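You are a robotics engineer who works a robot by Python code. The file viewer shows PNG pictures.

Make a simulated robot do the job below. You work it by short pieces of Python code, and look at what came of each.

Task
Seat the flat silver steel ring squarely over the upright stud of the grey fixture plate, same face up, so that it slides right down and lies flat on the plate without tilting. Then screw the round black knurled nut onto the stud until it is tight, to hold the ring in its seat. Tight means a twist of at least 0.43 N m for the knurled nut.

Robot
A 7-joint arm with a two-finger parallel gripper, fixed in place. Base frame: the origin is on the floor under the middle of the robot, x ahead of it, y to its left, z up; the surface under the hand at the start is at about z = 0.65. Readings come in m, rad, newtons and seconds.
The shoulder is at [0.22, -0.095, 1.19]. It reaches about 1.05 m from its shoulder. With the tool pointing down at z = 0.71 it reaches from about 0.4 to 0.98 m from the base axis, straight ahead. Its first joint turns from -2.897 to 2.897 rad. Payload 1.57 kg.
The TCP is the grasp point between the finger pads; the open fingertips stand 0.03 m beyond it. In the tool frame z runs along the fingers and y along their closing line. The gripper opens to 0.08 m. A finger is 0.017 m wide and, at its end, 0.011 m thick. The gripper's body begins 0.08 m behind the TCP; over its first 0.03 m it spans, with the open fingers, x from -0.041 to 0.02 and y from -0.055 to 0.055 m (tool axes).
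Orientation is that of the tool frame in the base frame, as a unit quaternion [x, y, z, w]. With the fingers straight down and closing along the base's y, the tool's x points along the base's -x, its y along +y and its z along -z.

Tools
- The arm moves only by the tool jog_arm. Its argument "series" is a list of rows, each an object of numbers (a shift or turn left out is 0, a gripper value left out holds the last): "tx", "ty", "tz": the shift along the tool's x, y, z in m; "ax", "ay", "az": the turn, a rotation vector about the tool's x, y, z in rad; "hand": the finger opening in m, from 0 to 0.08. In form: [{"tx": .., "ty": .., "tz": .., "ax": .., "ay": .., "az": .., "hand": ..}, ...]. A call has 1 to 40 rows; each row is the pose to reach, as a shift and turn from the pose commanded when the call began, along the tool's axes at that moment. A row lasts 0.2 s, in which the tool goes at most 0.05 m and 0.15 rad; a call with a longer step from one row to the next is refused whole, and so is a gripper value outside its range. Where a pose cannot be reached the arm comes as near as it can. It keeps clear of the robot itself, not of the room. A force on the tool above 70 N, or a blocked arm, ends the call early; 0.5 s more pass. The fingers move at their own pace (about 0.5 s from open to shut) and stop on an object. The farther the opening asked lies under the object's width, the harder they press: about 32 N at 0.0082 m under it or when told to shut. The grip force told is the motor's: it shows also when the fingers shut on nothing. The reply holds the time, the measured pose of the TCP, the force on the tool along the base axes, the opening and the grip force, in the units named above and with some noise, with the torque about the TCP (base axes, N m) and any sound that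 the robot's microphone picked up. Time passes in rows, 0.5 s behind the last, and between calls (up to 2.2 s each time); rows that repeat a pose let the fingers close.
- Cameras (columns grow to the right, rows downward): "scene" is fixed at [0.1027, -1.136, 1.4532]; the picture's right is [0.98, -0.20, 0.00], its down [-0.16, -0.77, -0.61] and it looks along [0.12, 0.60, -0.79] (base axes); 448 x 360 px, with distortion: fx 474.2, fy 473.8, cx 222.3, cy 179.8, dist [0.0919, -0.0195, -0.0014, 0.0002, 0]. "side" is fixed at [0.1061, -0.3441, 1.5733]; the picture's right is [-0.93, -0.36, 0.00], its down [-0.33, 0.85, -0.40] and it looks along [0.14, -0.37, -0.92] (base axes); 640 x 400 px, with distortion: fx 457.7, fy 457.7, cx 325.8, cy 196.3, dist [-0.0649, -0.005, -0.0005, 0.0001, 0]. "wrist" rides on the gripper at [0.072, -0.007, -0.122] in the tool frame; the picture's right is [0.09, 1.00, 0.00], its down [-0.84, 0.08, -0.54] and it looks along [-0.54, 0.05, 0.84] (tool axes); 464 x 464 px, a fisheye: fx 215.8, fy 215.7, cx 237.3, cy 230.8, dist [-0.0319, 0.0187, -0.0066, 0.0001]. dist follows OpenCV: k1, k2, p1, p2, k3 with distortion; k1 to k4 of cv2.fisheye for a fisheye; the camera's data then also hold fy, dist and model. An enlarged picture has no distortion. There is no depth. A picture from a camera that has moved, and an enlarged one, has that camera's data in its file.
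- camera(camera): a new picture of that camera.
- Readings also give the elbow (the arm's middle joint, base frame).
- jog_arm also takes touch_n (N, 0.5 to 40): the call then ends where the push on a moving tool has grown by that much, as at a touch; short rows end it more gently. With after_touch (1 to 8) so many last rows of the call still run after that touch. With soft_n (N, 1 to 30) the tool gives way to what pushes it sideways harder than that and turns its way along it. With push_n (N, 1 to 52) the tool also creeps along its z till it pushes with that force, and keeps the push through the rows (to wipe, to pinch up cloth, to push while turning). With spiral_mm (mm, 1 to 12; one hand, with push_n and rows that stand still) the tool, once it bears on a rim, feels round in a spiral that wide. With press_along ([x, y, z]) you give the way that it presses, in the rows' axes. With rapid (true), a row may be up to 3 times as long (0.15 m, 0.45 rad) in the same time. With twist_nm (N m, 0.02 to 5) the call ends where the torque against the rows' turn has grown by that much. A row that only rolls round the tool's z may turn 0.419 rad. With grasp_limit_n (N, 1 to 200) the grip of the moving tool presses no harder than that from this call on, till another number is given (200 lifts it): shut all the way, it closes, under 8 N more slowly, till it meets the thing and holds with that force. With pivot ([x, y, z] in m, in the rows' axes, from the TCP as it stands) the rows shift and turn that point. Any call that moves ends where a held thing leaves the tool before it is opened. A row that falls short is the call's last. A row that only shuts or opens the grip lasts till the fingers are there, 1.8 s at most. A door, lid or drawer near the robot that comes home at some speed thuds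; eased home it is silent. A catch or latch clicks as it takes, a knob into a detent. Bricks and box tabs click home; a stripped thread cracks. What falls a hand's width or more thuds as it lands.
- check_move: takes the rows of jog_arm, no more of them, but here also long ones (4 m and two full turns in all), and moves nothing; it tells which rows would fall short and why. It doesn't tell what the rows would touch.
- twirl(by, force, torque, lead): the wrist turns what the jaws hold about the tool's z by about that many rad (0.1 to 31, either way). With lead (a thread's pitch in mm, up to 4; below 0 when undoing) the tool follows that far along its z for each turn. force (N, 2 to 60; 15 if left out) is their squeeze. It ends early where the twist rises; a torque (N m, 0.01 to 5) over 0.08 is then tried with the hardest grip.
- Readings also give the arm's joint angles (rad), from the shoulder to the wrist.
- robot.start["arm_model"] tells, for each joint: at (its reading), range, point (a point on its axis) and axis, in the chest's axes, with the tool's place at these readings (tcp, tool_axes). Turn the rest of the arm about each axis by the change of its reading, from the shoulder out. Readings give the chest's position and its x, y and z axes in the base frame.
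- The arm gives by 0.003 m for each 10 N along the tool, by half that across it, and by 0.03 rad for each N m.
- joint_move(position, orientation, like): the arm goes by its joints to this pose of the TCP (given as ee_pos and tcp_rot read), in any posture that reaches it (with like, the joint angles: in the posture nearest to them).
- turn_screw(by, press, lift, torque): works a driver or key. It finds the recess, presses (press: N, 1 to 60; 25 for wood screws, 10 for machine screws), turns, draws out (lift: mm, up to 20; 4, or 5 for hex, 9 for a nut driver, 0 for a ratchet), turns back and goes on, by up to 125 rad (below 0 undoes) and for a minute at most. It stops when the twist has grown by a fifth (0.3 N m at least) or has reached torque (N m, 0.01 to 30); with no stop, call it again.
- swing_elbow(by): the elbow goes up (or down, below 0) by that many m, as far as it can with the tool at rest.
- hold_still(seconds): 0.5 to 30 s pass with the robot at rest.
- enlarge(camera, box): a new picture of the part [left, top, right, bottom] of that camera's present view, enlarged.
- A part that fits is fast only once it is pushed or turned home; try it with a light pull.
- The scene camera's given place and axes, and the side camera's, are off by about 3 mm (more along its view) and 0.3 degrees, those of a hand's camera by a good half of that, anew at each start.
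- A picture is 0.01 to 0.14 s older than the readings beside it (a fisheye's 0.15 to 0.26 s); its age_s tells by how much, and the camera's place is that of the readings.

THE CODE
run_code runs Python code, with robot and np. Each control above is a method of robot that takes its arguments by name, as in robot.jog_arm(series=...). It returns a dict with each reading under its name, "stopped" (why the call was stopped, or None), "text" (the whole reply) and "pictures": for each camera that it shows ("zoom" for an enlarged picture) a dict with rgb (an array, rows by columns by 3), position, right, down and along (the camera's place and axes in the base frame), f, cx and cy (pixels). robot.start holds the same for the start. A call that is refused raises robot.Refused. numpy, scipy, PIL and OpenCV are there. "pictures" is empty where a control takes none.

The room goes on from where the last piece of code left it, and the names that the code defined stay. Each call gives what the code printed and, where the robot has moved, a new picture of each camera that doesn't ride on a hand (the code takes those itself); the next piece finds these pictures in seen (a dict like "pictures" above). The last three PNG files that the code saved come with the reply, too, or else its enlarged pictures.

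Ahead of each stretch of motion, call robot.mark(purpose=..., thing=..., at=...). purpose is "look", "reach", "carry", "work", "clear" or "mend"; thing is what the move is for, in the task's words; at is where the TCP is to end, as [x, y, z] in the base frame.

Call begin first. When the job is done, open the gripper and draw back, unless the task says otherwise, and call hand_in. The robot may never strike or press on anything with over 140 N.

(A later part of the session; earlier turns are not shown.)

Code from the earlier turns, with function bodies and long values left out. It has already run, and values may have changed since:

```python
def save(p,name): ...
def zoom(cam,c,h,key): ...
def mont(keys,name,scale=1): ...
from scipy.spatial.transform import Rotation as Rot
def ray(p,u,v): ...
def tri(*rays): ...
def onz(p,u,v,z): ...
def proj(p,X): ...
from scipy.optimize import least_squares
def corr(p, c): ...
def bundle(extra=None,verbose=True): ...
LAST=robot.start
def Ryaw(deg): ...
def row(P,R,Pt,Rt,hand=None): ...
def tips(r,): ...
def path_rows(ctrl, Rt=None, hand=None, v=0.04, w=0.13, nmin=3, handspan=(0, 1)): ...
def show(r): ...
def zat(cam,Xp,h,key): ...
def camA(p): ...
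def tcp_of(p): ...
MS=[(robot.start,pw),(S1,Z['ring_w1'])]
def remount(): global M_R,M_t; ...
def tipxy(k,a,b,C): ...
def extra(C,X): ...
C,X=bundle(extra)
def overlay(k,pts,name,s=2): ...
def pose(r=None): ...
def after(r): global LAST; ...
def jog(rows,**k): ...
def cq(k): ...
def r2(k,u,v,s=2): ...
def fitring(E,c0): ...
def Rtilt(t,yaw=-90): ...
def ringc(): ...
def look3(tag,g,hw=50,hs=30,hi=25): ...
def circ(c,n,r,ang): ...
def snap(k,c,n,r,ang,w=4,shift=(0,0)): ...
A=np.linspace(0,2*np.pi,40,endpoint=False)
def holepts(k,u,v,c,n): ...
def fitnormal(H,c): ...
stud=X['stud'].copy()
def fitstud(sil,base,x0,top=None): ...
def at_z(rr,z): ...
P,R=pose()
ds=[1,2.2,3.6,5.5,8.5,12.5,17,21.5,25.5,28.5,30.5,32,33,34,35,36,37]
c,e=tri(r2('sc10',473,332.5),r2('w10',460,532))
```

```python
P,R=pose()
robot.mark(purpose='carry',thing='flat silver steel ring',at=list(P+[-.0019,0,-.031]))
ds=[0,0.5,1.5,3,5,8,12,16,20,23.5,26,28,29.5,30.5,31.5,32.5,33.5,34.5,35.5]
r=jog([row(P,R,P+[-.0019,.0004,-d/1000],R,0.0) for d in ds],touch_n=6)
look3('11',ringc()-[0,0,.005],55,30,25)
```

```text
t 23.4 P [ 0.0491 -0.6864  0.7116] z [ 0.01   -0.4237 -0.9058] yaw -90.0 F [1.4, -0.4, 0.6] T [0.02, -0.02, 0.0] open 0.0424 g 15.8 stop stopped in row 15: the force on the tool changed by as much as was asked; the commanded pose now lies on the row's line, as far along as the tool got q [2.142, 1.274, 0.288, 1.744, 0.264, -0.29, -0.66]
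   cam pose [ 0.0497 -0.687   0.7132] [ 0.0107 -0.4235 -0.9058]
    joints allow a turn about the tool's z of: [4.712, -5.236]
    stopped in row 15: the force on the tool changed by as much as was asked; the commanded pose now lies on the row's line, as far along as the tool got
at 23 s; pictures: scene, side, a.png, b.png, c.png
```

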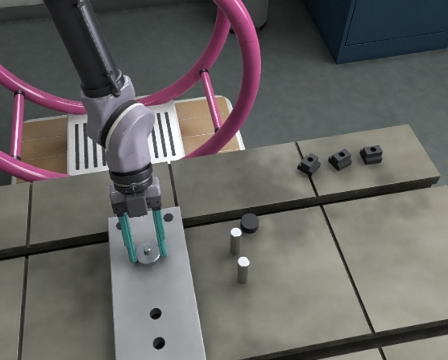

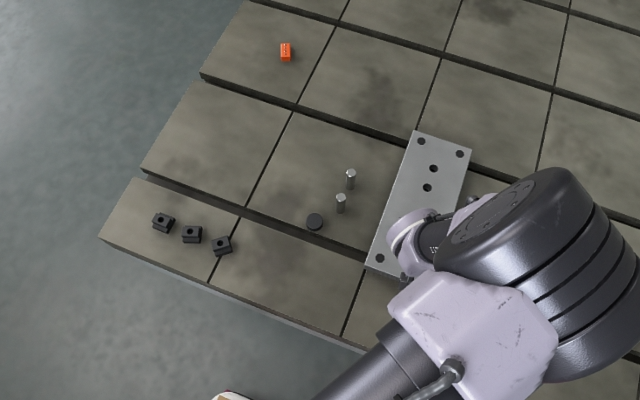

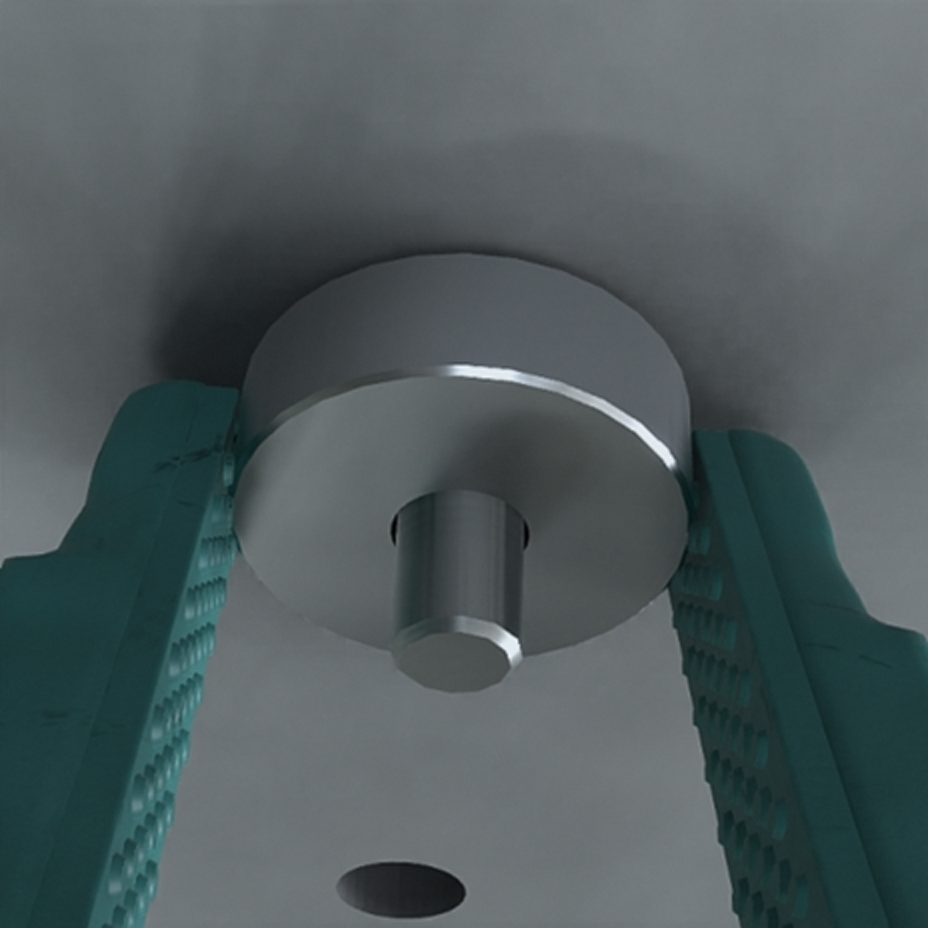

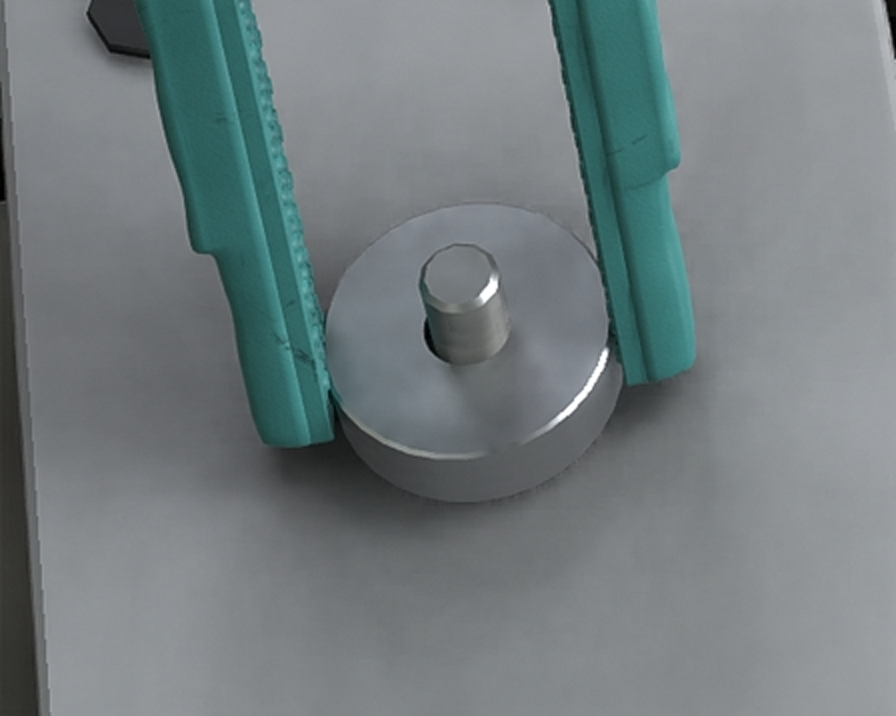

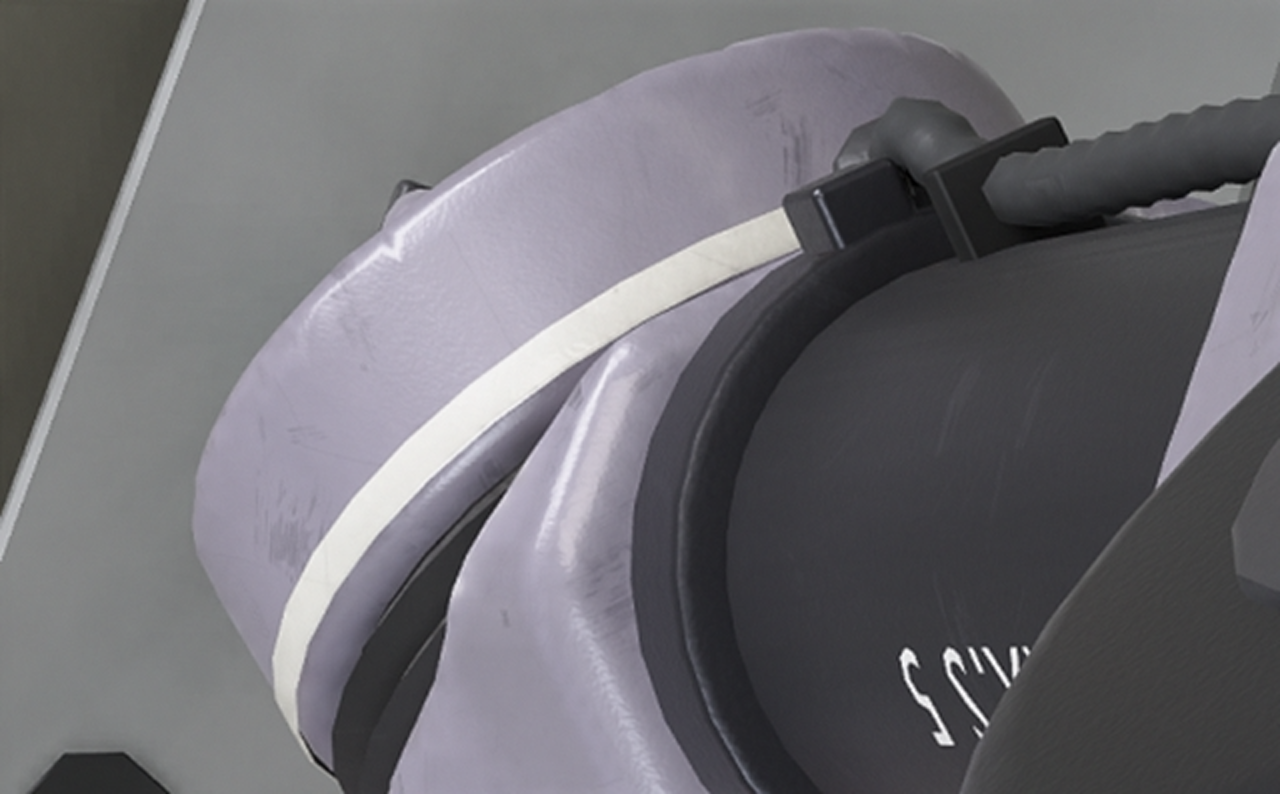

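```python
P,R=pose();Pseat=P.copy()
st,e=tri(r2('sc11',459.5,275),r2('w11',455,662));print('stud top',st,e,at_z(r2('w11',455,662),st[2]))
robot.mark(purpose='clear',thing='flat silver steel ring',at=list(P+[0,.01,.06]))
r=jog([dict(hand=0.056)])
nut=X['nut'].copy()
rows=path_rows([P+[0,.015,.085],[nut[0],nut[1],.80],[nut[0]+.0005,nut[1],.712]],Ryaw(-90),hand=0.056,v=0.04)
for w in rows: print((P+R.apply([w['tx'],w['ty'],w['tz']])).round(3),end=' ')
ck=robot.check_move(series=rows)['text'];print(ck)
if 'every row' in ck and r['opening']>.053:
    robot.mark(purpose='reach',thing='round black knurled nut',at=[nut[0],nut[1],.684])
    r=jog(rows)
    look3('12',nut+[0,0,.008],55,30,25)
    zat('scene',stud-[0,0,.015],22,'seat');mont(['sc12','seat'],'b.png',2)
```

```text
stud top [ 0.0494 -0.696   0.71  ] [0.0004, 0.0004] [ 0.0498 -0.696   0.71  ]
t 24.2 P [ 0.0478 -0.6855  0.712 ] z [ 0.01   -0.4237 -0.9058] yaw -90.0 F [-0.3, -0.5, 0.8] T [-0.03, 0.01, 0.02] open 0.0564 g 0.0 stop None q [2.142, 1.274, 0.288, 1.745, 0.262, -0.288, -0.66]
   cam pose [ 0.0494 -0.686   0.7128] [ 0.0085 -0.4233 -0.9059]
    mean force: [0.31, -0.16, -0.24]
    joints allow a turn about the tool's z of: [4.712, -5.236]
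[ 0.05  -0.686  0.719] [ 0.052 -0.683  0.735] [ 0.06  -0.678  0.759] [ 0.08  -0.673  0.782] [ 0.112 -0.667  0.795] [ 0.15  -0.662  0.8  ] [ 0.187 -0.658  0.796] [ 0.22  -0.655  0.782] [ 0.24  -0.653  0.759] [ 0.248 -0.652  0.735] [ 0.25  -0.652  0.719] [ 0.25  -0.652  0.713] every row is in reach
t 27.2 P [ 0.2487 -0.6524  0.711 ] z [ 0.  0. -1.] yaw -90.1 F [0.4, -0.4, -0.3] T [-0.01, -0.02, -0.03] open 0.0564 g 0.1 stop None q [1.415, 1.225, -0.136, 1.674, 0.412, 0.318, -0.445]
   cam pose [ 0.2501 -0.6536  0.7117] [-0.0001  0.0007 -1.    ]
    joints allow a turn about the tool's z of: [4.189, -3.84]
at 27 s; pictures: scene, side, a.png, c.png, b.png
```

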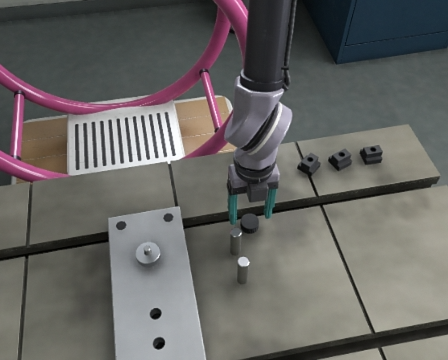

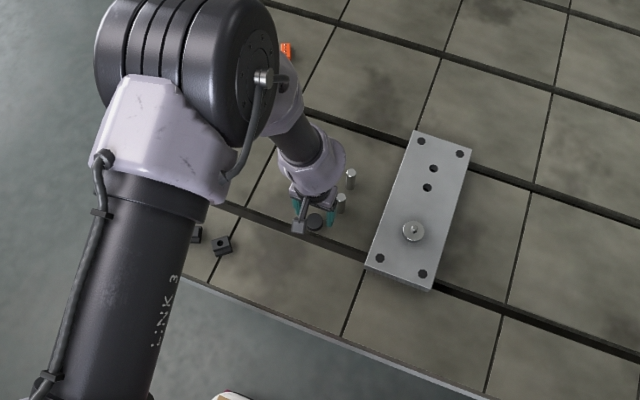

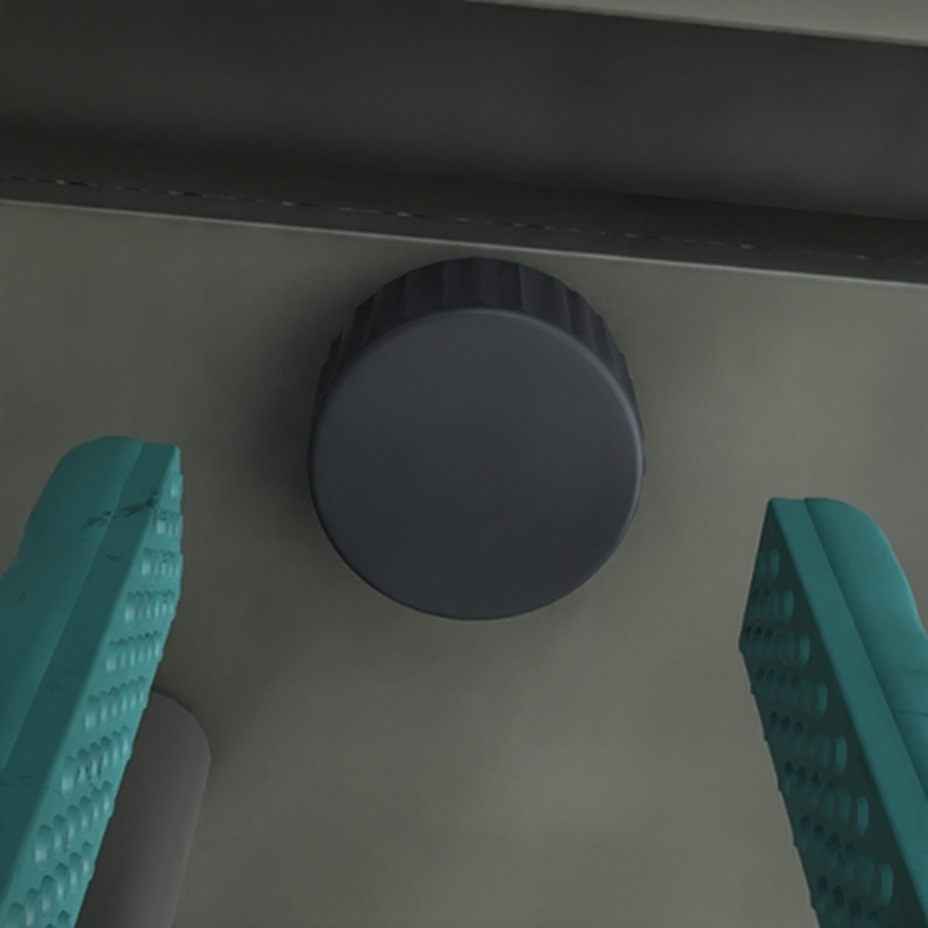

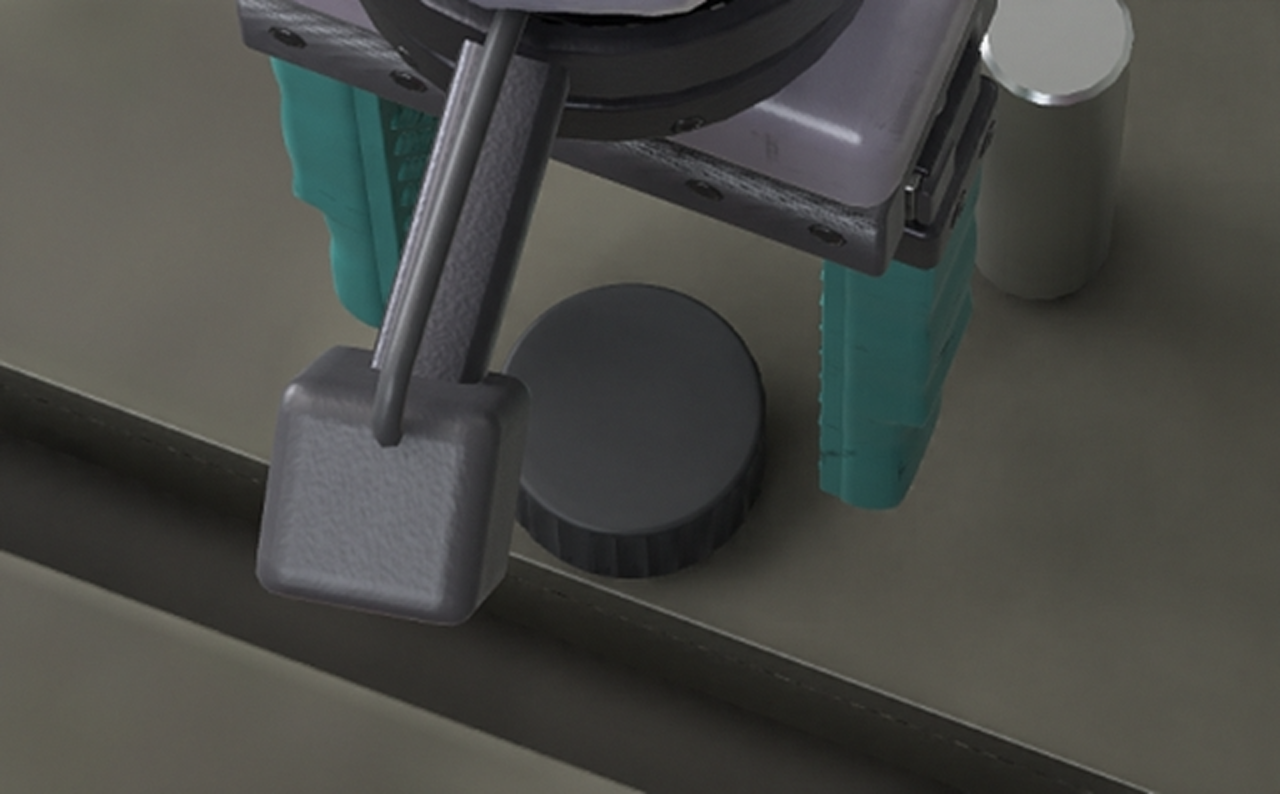

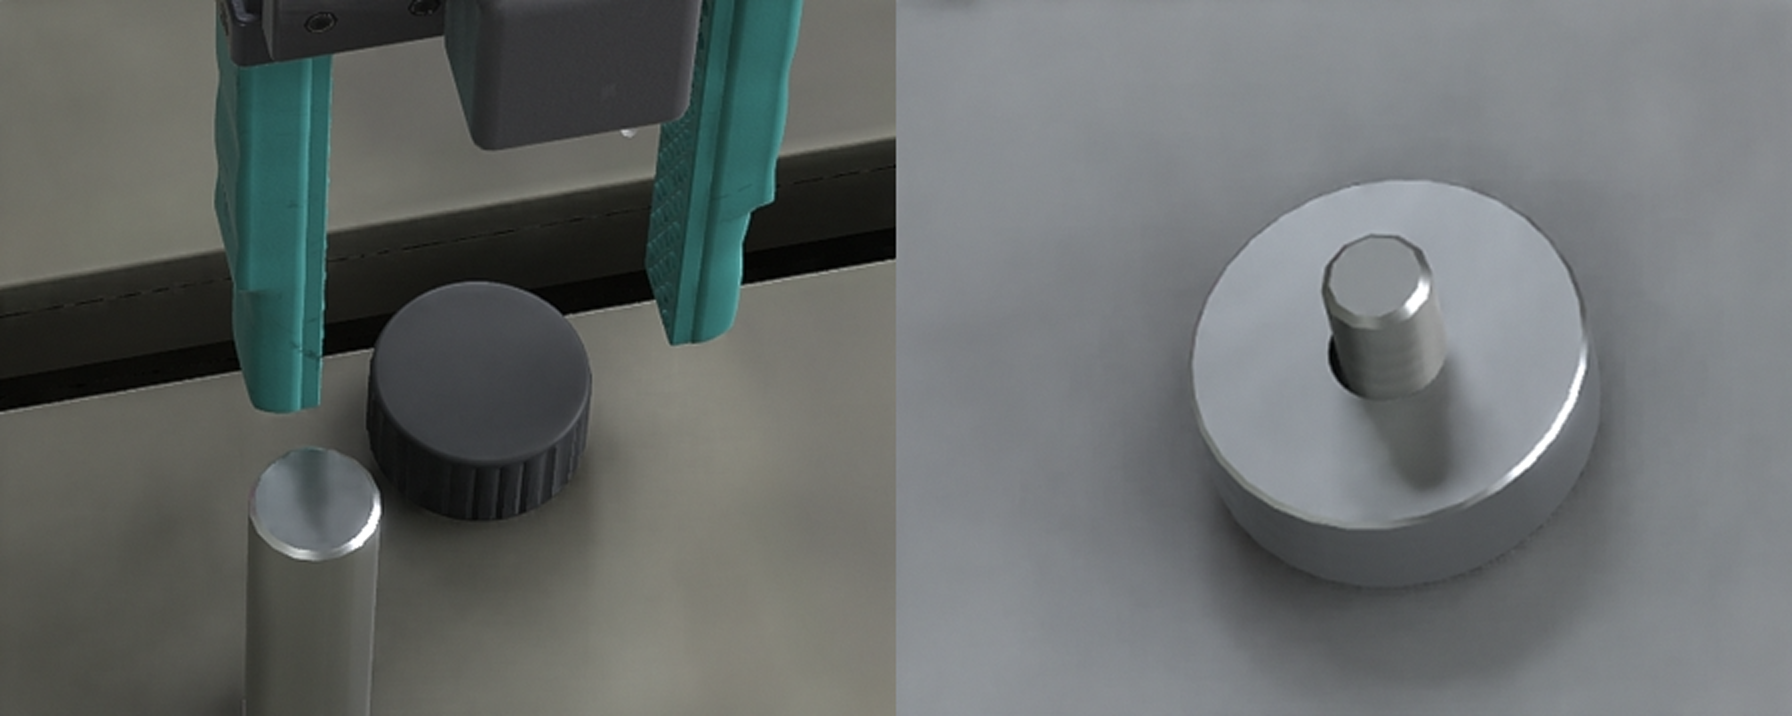

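```python
c,e=tri(r2('sc12',481.5,373),r2('si12',634,409),r2('w12',476,464));print('nut',c,e)
a,e1=tri(r2('sc12',646,272),r2('w12',772,498));b,e2=tri(r2('sc12',672,346),r2('w12',740,645))
a2,e3=tri(r2('si12',821,490),r2('w12',178,445));print(a,e1,b,e2,a2,e3, at_z(r2('sc12',320,405),a[2]))
P,R=pose();print(P,[P+R.apply([sx_*.008,sy*.029,.03]) for sy in(-1,1) for sx_ in (1,-1)])
for z in (.665,.667,.669): print(at_z(r2('w12',476,464),z),np.linalg.norm(at_z(r2('w12',308,464),z)-at_z(r2('w12',644,464),z)))
for h in (.016,.018,.020): print(h,proj(cq('sc12'),circ(c-[0,0,h],[0,0,1],.018,A))[:,1].max()*2,proj(cq('si12'),circ(c-[0,0,h],[0,0,1],.018,A))[:,1].max()*2,proj(cq('w12'),circ(at_z(r2('w12',476,464),c[2])-[0,0,h],[0,0,1],.018,A))[:,1].min()*2)
AM=robot.start['arm_model']
def fk(r):
    q=np.array(r['joint angles'])-AM['at'];p=np.array(AM['tcp']);Rr=Rot.from_matrix(np.array(AM['tool_axes']).T)
    for i in range(6,-1,-1):
        ax=np.array(AM['axis'][i]);Q=Rot.from_rotvec(ax/np.linalg.norm(ax)*q[i]);o=np.array(AM['point'][i]);p=o+Q.apply(p-o);Rr=Q*Rr
    Ch=Rot.from_matrix(np.array(r['chest axes']).T);return np.array(r['chest position'])+Ch.apply(p),Ch*Rr
for s,p in MS: print(fk(s)[0],(pose(s)[0]-fk(s)[0]),(tcp_of(p)[0]-fk(s)[0]),fk(s)[1].apply([0,0,1]),tcp_of(p)[1].apply([0,0,1]))
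```

```text
nut [ 0.2497 -0.6511  0.6666] [0.0001, 0.0007, 0.0008]
[ 0.2786 -0.6462  0.6811] [0.0008, 0.0008] [ 0.2784 -0.662   0.6827] [0.0004, 0.0004] [ 0.2203 -0.6458  0.6798] [0.0009, 0.0009] [ 0.22   -0.6607  0.6811]
[ 0.2501 -0.6536  0.7117] [array([ 0.2211, -0.6456,  0.6818]), array([ 0.221 , -0.6616,  0.6817]), array([ 0.2791, -0.6457,  0.6818]), array([ 0.279 , -0.6617,  0.6817])]
[ 0.2505 -0.6521  0.665 ] 0.03643138315542054
[ 0.2504 -0.6513  0.667 ] 0.035999648909970636
[ 0.2503 -0.6505  0.669 ] 0.035567914664520674
0.016 517.5528534185034 572.3703588088924 252.60772319229534
0.018 523.881124388515 577.2789244483563 247.44963167057085
0.02 530.1880319466604 582.1691214220796 242.38500950072955
[ 0.3757 -0.5026  0.9234] [ 0.0012  0.     -0.0013] [ 0.0006 -0.0005 -0.0023] [ 0.0005 -0.0016 -1.    ] [-0.002   0.0009 -1.    ]
[ 0.359  -0.8346  0.7286] [-0.0006 -0.0014 -0.0023] [ 0.001  -0.0024 -0.0012] [-0.0045 -0.004  -1.    ] [-0.0074 -0.0013 -1.    ]
[ 0.3605 -0.8338  0.6859] [-0.0008 -0.0011 -0.0034] [ 0.0003 -0.0019 -0.0023] [ 0.0037  0.007  -1.    ] [ 0.0018  0.0101 -0.9999]
[ 0.3551 -0.8899  0.6997] [ 0.0009 -0.0024 -0.0035] [ 0.0013 -0.0023 -0.003 ] [ 0.0036 -0.2431 -0.97  ] [ 0.0029 -0.2415 -0.9704]
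[ 0.3547 -0.8947  0.6867] [-0.001  -0.0029 -0.0032] [ 0.001  -0.0022 -0.0032] [ 0.0034 -0.2486 -0.9686] [ 0.0008 -0.2451 -0.9695]
[ 0.3555 -0.8948  0.6867] [-0.001  -0.0017 -0.0048] [ 0.0006 -0.0038 -0.0033] [ 0.0005 -0.2435 -0.9699] [-0.0018 -0.2428 -0.9701]
[ 0.3522 -0.8845  0.7143] [ 0.0012 -0.0043 -0.0038] [ 0.0022 -0.0034 -0.0028] [ 0.0003 -0.2719 -0.9623] [ 0.0009 -0.2724 -0.9622]
[ 0.0481 -0.6841  0.7602] [ 0.0001 -0.0015 -0.0018] [ 0.0019 -0.0025 -0.002 ] [ 0.0038 -0.4252 -0.9051] [ 0.0027 -0.4232 -0.906 ]
[ 0.0513 -0.6848  0.7466] [-0.0011 -0.0018 -0.0035] [ 0.0005 -0.0022 -0.0029] [ 0.0114 -0.4257 -0.9048] [ 0.0083 -0.4223 -0.9064]
[ 0.0513 -0.6847  0.745 ] [ 0.0002 -0.0025 -0.0029] [ 0.0011 -0.0027 -0.0014] [ 0.0101 -0.4254 -0.905 ] [ 0.0104 -0.4232 -0.906 ]
[ 0.0483 -0.6845  0.7148] [ 0.0008 -0.0019 -0.0032] [ 0.0014 -0.0025 -0.0016] [ 0.0094 -0.4255 -0.9049] [ 0.0107 -0.4235 -0.9058]
[ 0.0488 -0.6836  0.7145] [-0.001  -0.0019 -0.0025] [ 0.0006 -0.0023 -0.0017] [ 0.0113 -0.4238 -0.9057] [ 0.0085 -0.4233 -0.9059]
[ 0.2489 -0.6499  0.7142] [-0.0002 -0.0025 -0.0032] [ 0.0012 -0.0037 -0.0025] [ 0.0011 -0.0014 -1.    ] [-0.0001  0.0007 -1.    ]
at 27 s; pictures: none, as the robot has not moved
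```

```python
P,R=pose()
robot.mark(purpose='reach',thing='round black knurled nut',at=list(P+[.0003,.0022,-.028]))
r=jog(path_rows([P+[.0003,.0022,-.012],P+[.0003,.0022,-.028]],Ryaw(-90),hand=0.048,nmin=5))
look3('13',nut,45,25,22)
P,R=pose()
overlay('w13',np.vstack([circ(P+R.apply([0,0,P[2]-.667]),-R.apply([0,0,1]),.018,A)]),'a.png')
```

```text
t 28.4 P [ 0.2499 -0.6499  0.6834] z [-0.0014  0.0042 -1.    ] yaw -90.2 F [-0.2, 0.2, 0.2] T [0.02, 0.01, 0.02] open 0.0485 g 0.0 stop None q [1.419, 1.283, -0.126, 1.637, 0.421, 0.295, -0.438]
   cam pose [ 0.2513 -0.6491  0.685 ] [-0.0023  0.002  -1.    ]
    joints allow a turn about the tool's z of: [4.189, -3.84]
at 28 s; pictures: scene, side, b.png, c.png, a.png
```

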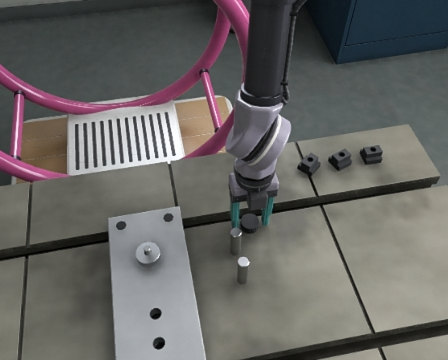

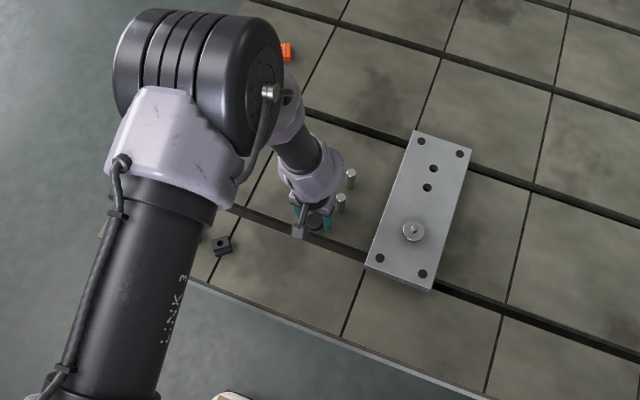

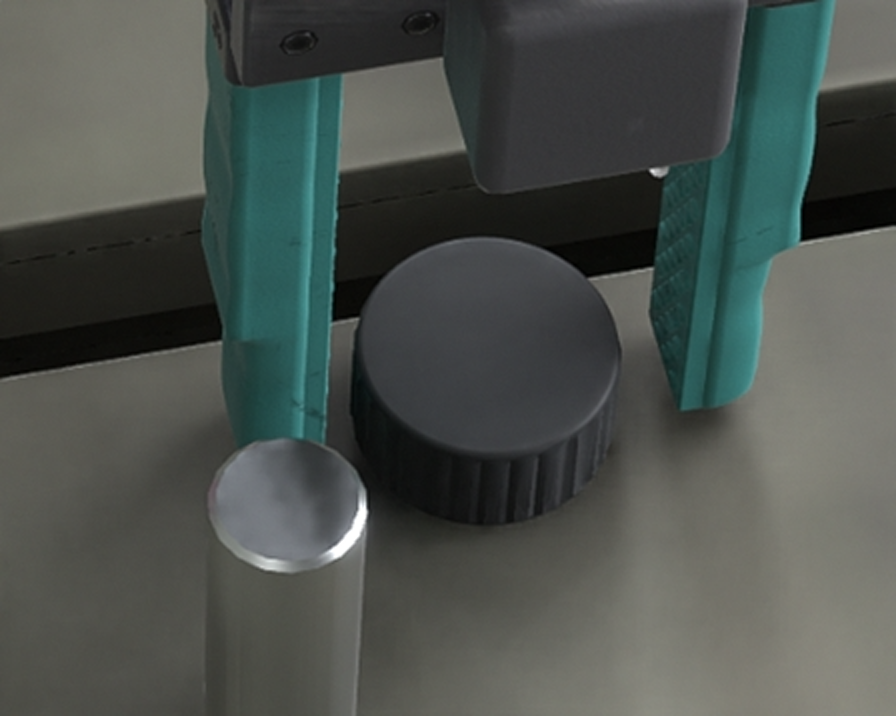

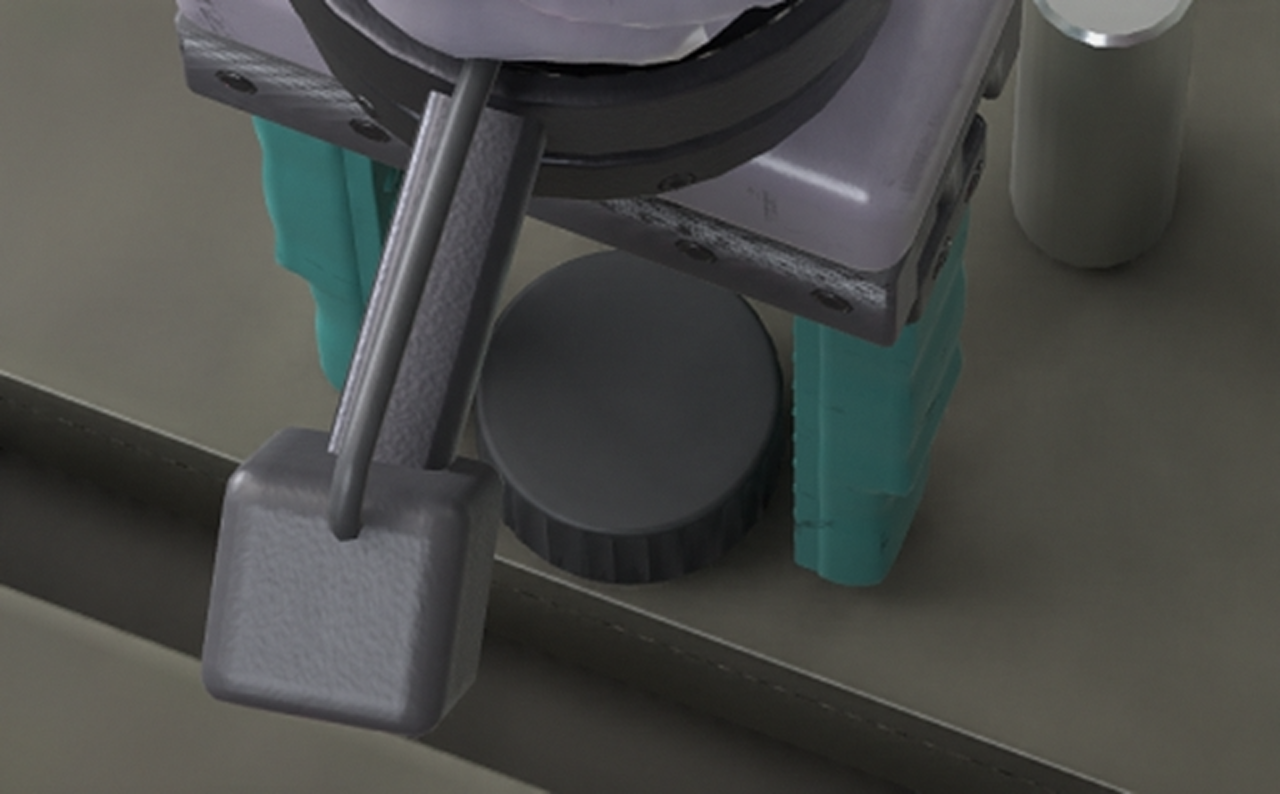

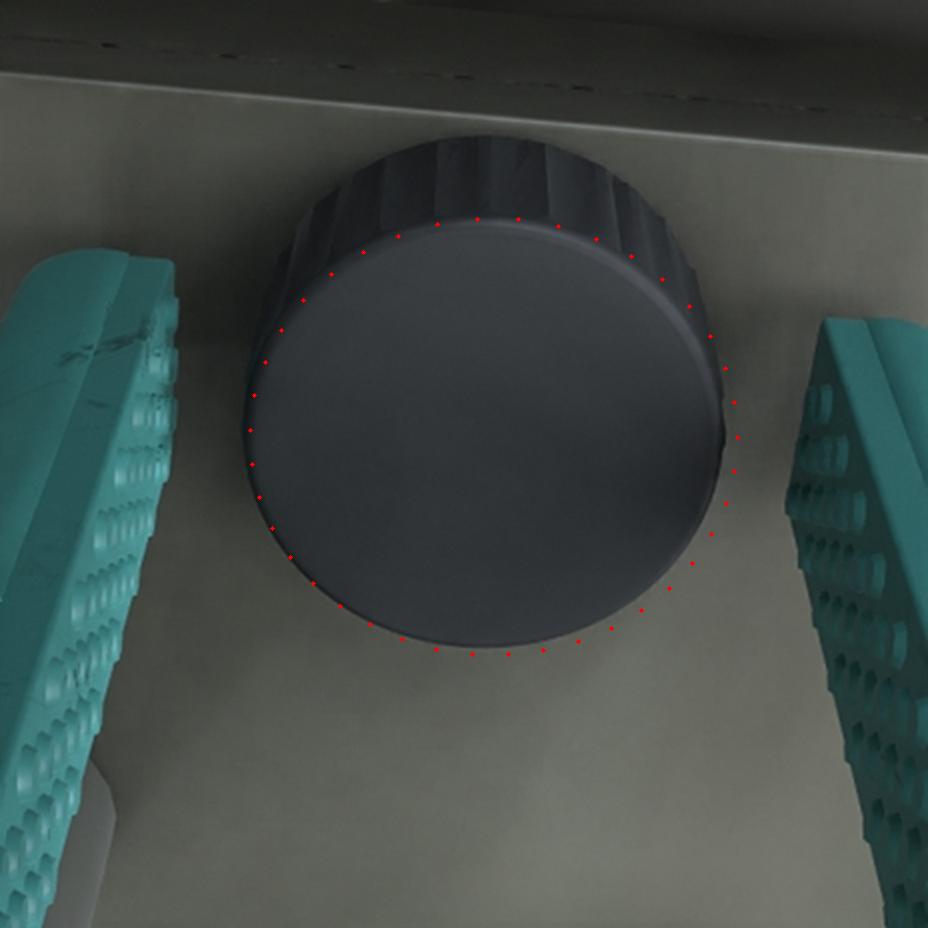

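```python
c,e=tri(r2('sc13',489,346.5),r2('w13',484,431));print('nut',c,e)
a,e1=tri(r2('sc13',650,318),r2('w13',825,318));b,e2=tri(r2('sc13',681,411),r2('w13',785,510));print(a,b,(a+b)/2)
dy=c[1]-(a[1]+b[1])/2;dx=c[0]-((a[0]+b[0])/2-.0252);print(dx,dy,c[2]-(a[2]+b[2])/2)
P,R=pose()
if abs(dy)<.002 and abs(dx)<.002:
    w=row(P,R,P+[dx*.7,dy*.8,-.0005],R)
    r=jog([dict(w,hand=0.0),dict(w,hand=0.0)],grasp_limit_n=7)
    look3('14',nut,45,25,22)
```

```text
nut [ 0.2504 -0.6492  0.6637] [0.0001, 0.0001]
[ 0.2761 -0.6422  0.6528] [ 0.2759 -0.6588  0.6541] [ 0.276  -0.6505  0.6534]
-0.0004007479277975956 0.0013301867206007012 0.010268663832568747
t 30.0 P [ 0.2502 -0.6493  0.6836] z [ 0.  0. -1.] yaw -90.2 F [-0.4, -0.2, -0.5] T [-0.01, 0.01, 0.03] open 0.0356 g 8.7 stop None q [1.424, 1.281, -0.12, 1.644, 0.424, 0.284, -0.44]
   cam pose [ 0.2516 -0.6479  0.6839] [-0.0009  0.0025 -1.    ]
    joints allow a turn about the tool's z of: [4.189, -3.84]
at 30 s; pictures: scene, side, a.png, b.png, c.png
```

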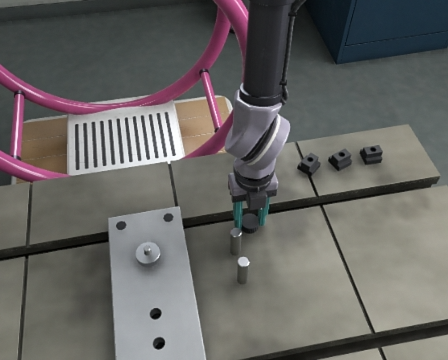

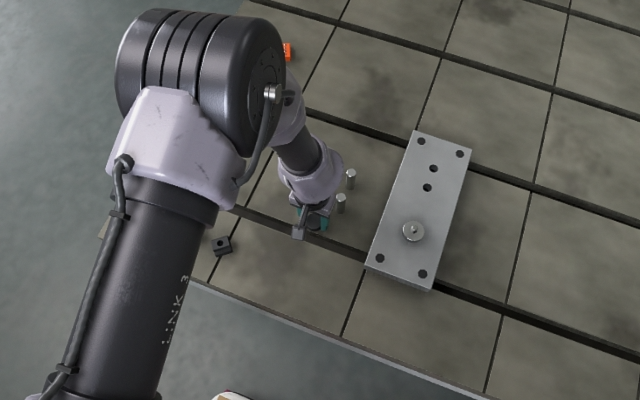

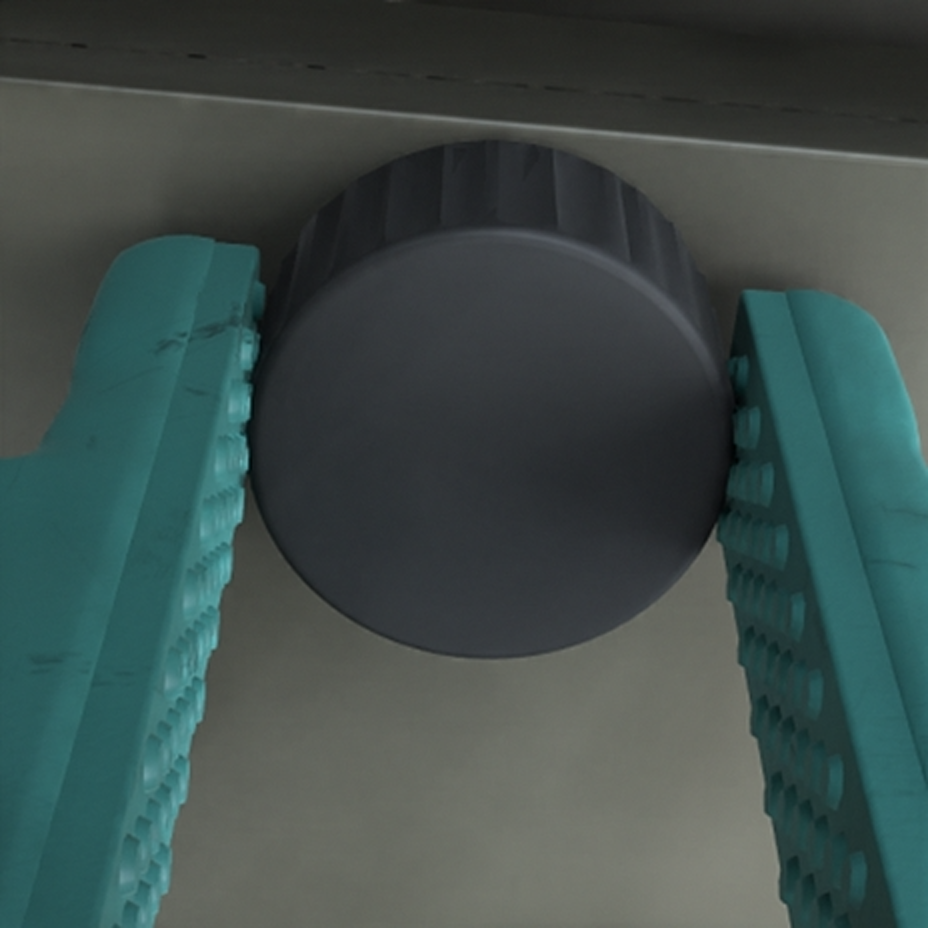

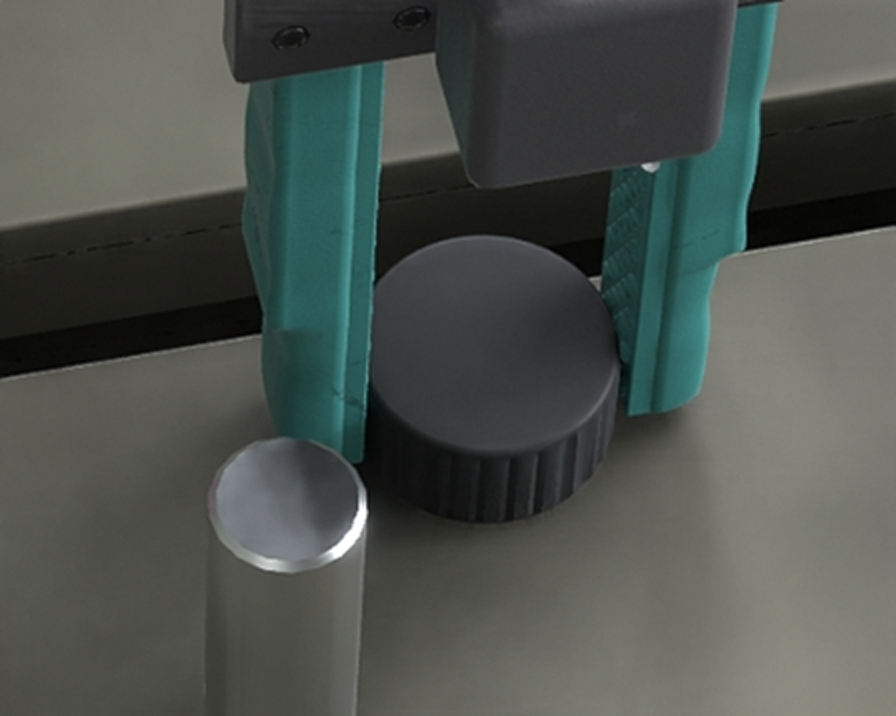

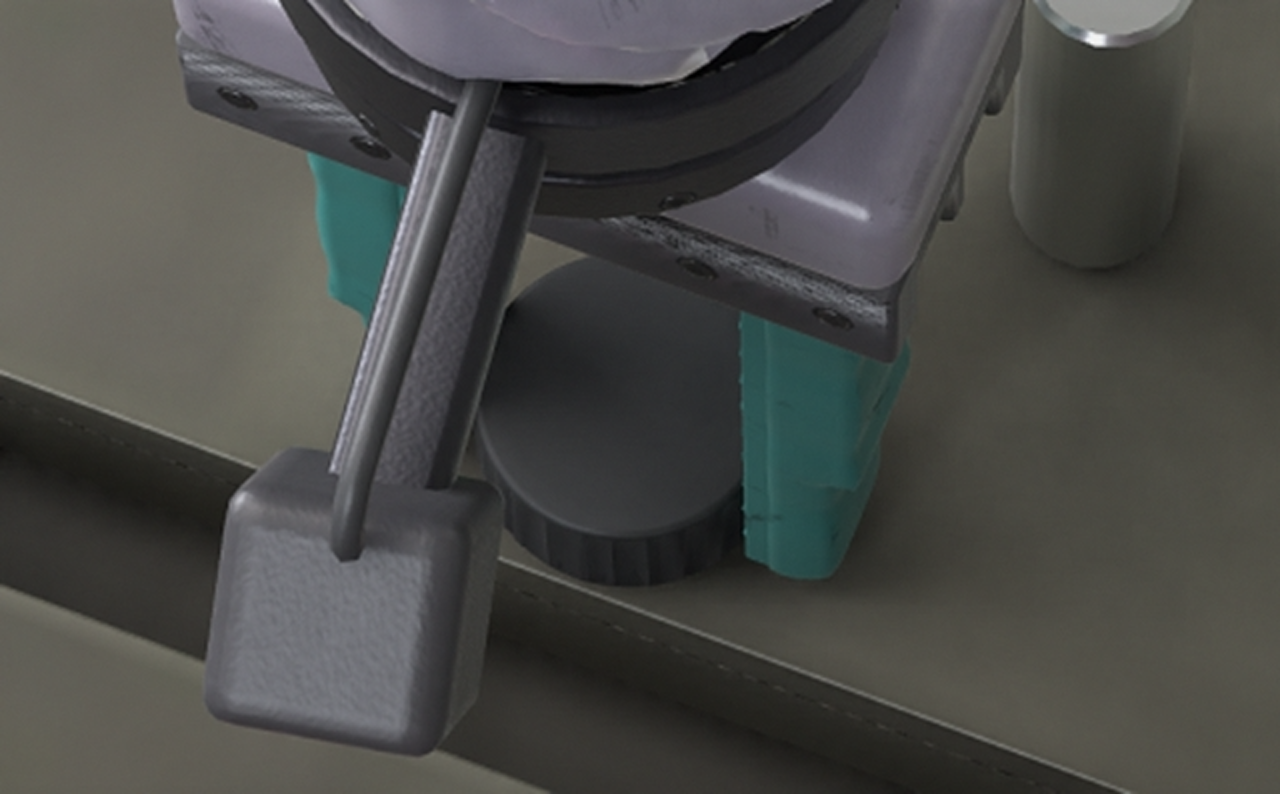

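```python
zat('side',stud-[0,0,.015],20,'seat_si')
P,R=pose();Rn=Rot.concatenate([R,pose(LAST)[1],fk(LAST)[1]]).mean();print('grip tilt',Rn.apply([0,0,1]))
robot.mark(purpose='carry',thing='round black knurled nut',at=[.0498,-.696,.745])
rows=path_rows([P+[0,0,.115],[.0498,-.696,.805],[.0498,-.696,.753]],R,hand=0.0,v=0.035)
for w in rows: print((P+R.apply([w['tx'],w['ty'],w['tz']])).round(3),end=' ')
r=jog(rows,grasp_limit_n=16)
look3('15',np.array([.0495,-.696,.712]),50,25,22);mont(['seat_si'],'c.png',2)
```

```text
grip tilt [ 0.0001  0.0005 -1.    ]
[ 0.252 -0.648  0.688] [ 0.251 -0.648  0.701] [ 0.249 -0.649  0.72 ] [ 0.242 -0.65   0.744] [ 0.228 -0.653  0.768] [ 0.205 -0.659  0.788] [ 0.175 -0.666  0.799] [ 0.144 -0.674  0.802] [ 0.113 -0.681  0.801] [ 0.086 -0.687  0.795] [ 0.064 -0.693  0.785] [ 0.053 -0.695  0.77 ] [ 0.05  -0.696  0.757] [ 0.05  -0.696  0.753] t 33.2 P [ 0.0482 -0.6959  0.7509] z [ 0.      0.0028 -1.    ] yaw -90.2 F [-0.6, 0.5, -1.1] T [0.03, -0.02, -0.01] open 0.0354 g 15.4 stop None q [1.723, 1.215, -0.19, 1.491, 0.26, 0.55, -0.716]
   cam pose [ 0.0484 -0.6968  0.7533] [-0.0008  0.0011 -1.    ]
    joints allow a turn about the tool's z of: [4.538, -3.142]
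at 33 s; pictures: scene, side, a.png, b.png, c.png
```

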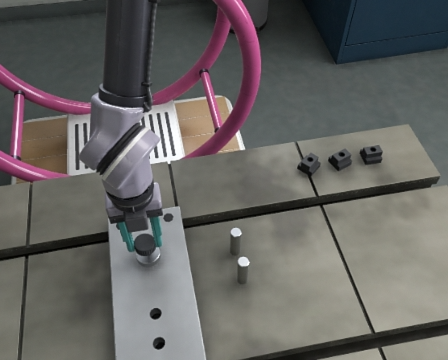

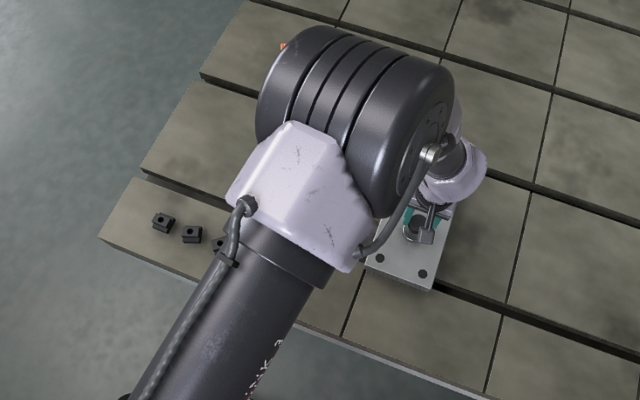

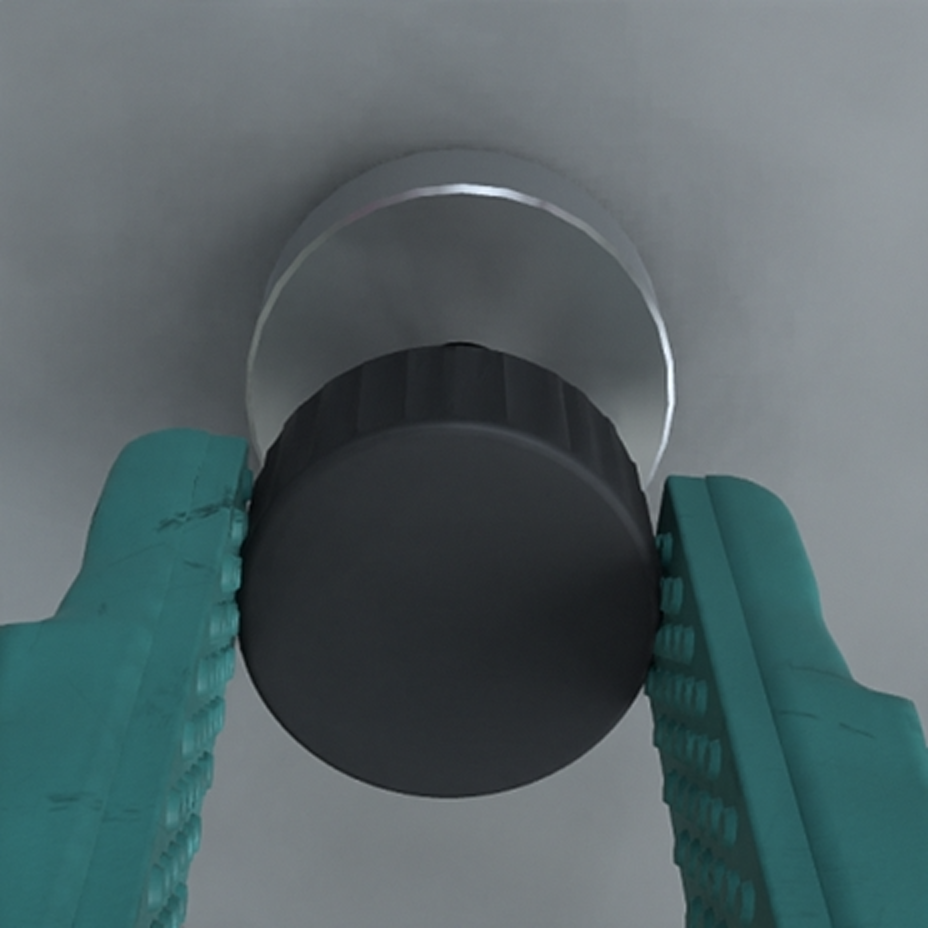

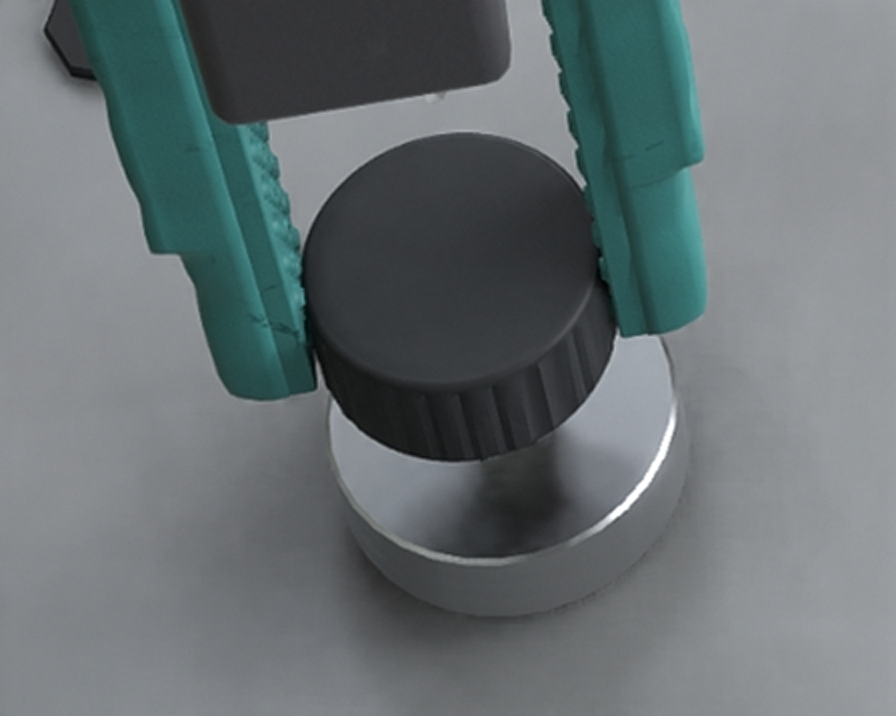

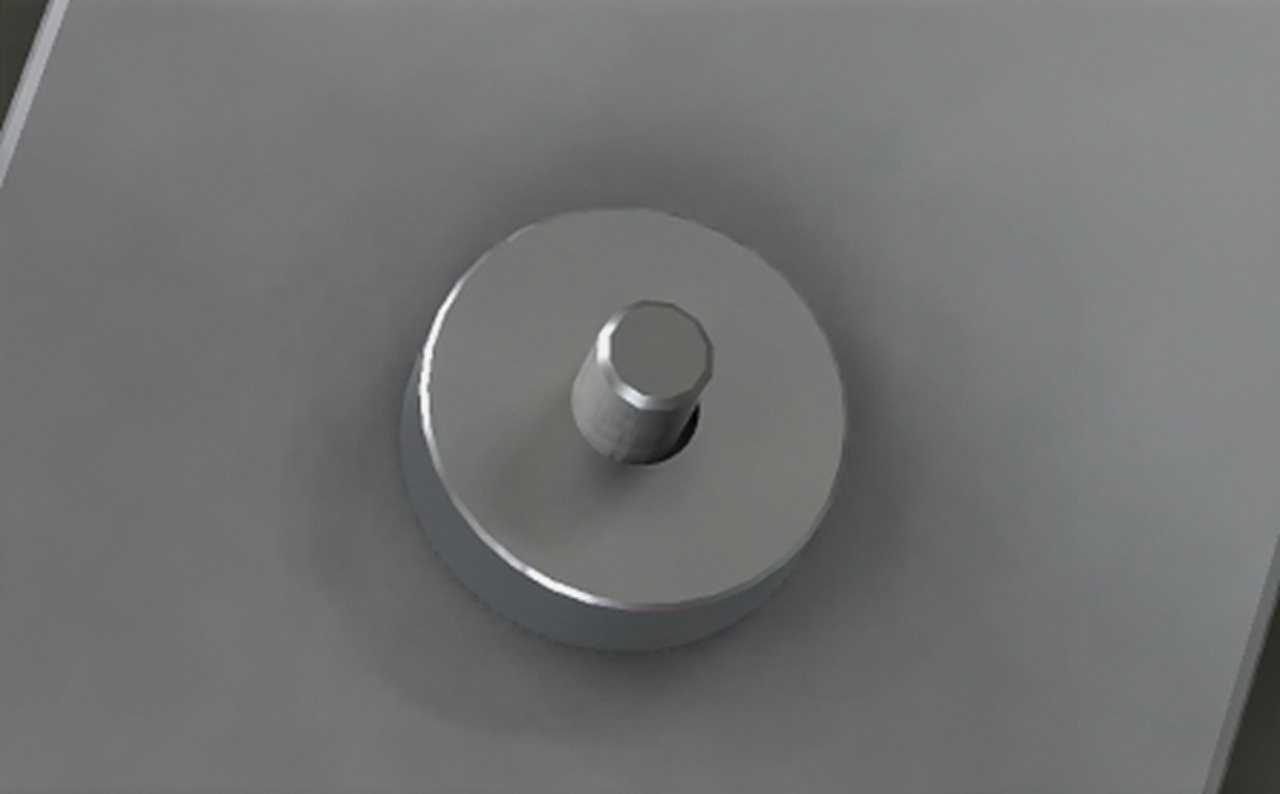

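```python
stT,e=tri(r2('seat',1378.5-896,278),r2('seat_si',657,351));print('stud top fixed cams',stT,e)
rgT,e=tri(r2('seat',1389.5-896,354),r2('seat_si',633,409));print('ring top fixed cams',rgT,e)
def fitc(E,c0,r0):
    # level circle, own x per camera
    def res(x):
        out=[]
        for i,(k,pts) in enumerate(E):
            for u,v in pts:
                p=at_z(r2(k,u,v),x[1]);out.append(np.hypot(p[0]-x[3+i],p[1]-x[0])-x[2])
        return np.array(out)*1000
    s=least_squares(res,np.r_[c0[1],c0[2],r0,[c0[0]]*len(E)],x_scale=1e-3);print('y,z,r,xs',s.x,s.fun.round(2));return s.x
a=fitc([('w15',[(246,385),(675,388),(465,184),(310,243),(620,254)]),('sc15',[(327,425),(677,405),(490,566),(380,533),(620,515)])],rgT,.022)
b=fitc([('w15',[(238,606),(661,610),(452,421),(449,798),(300,744),(600,742)]),('sc15',[(303,272),(600,255),(460,131),(440,391),(350,170),(560,163)])],rgT+[0,0,.04],.018)
mont(['si15'],'a.png',2)
```

```text
stud top fixed cams [ 0.0492 -0.696   0.7095] [0.0, 0.0]
ring top fixed cams [ 0.0484 -0.6959  0.6927] [0.0002, 0.0002]
y,z,r,xs [-0.6957  0.6931  0.0221  0.049   0.0483] [ 0.02  0.1   0.05  0.03 -0.09 -0.08 -0.04  0.    0.04 -0.02]
y,z,r,xs [-0.6987  0.7359  0.018   0.0483  0.0472] [-0.11 -0.06 -0.05 -0.02  0.02 -0.04 -0.24  0.04 -0.06  0.18  0.38 -0.03]
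at 33 s; pictures: a.png
```

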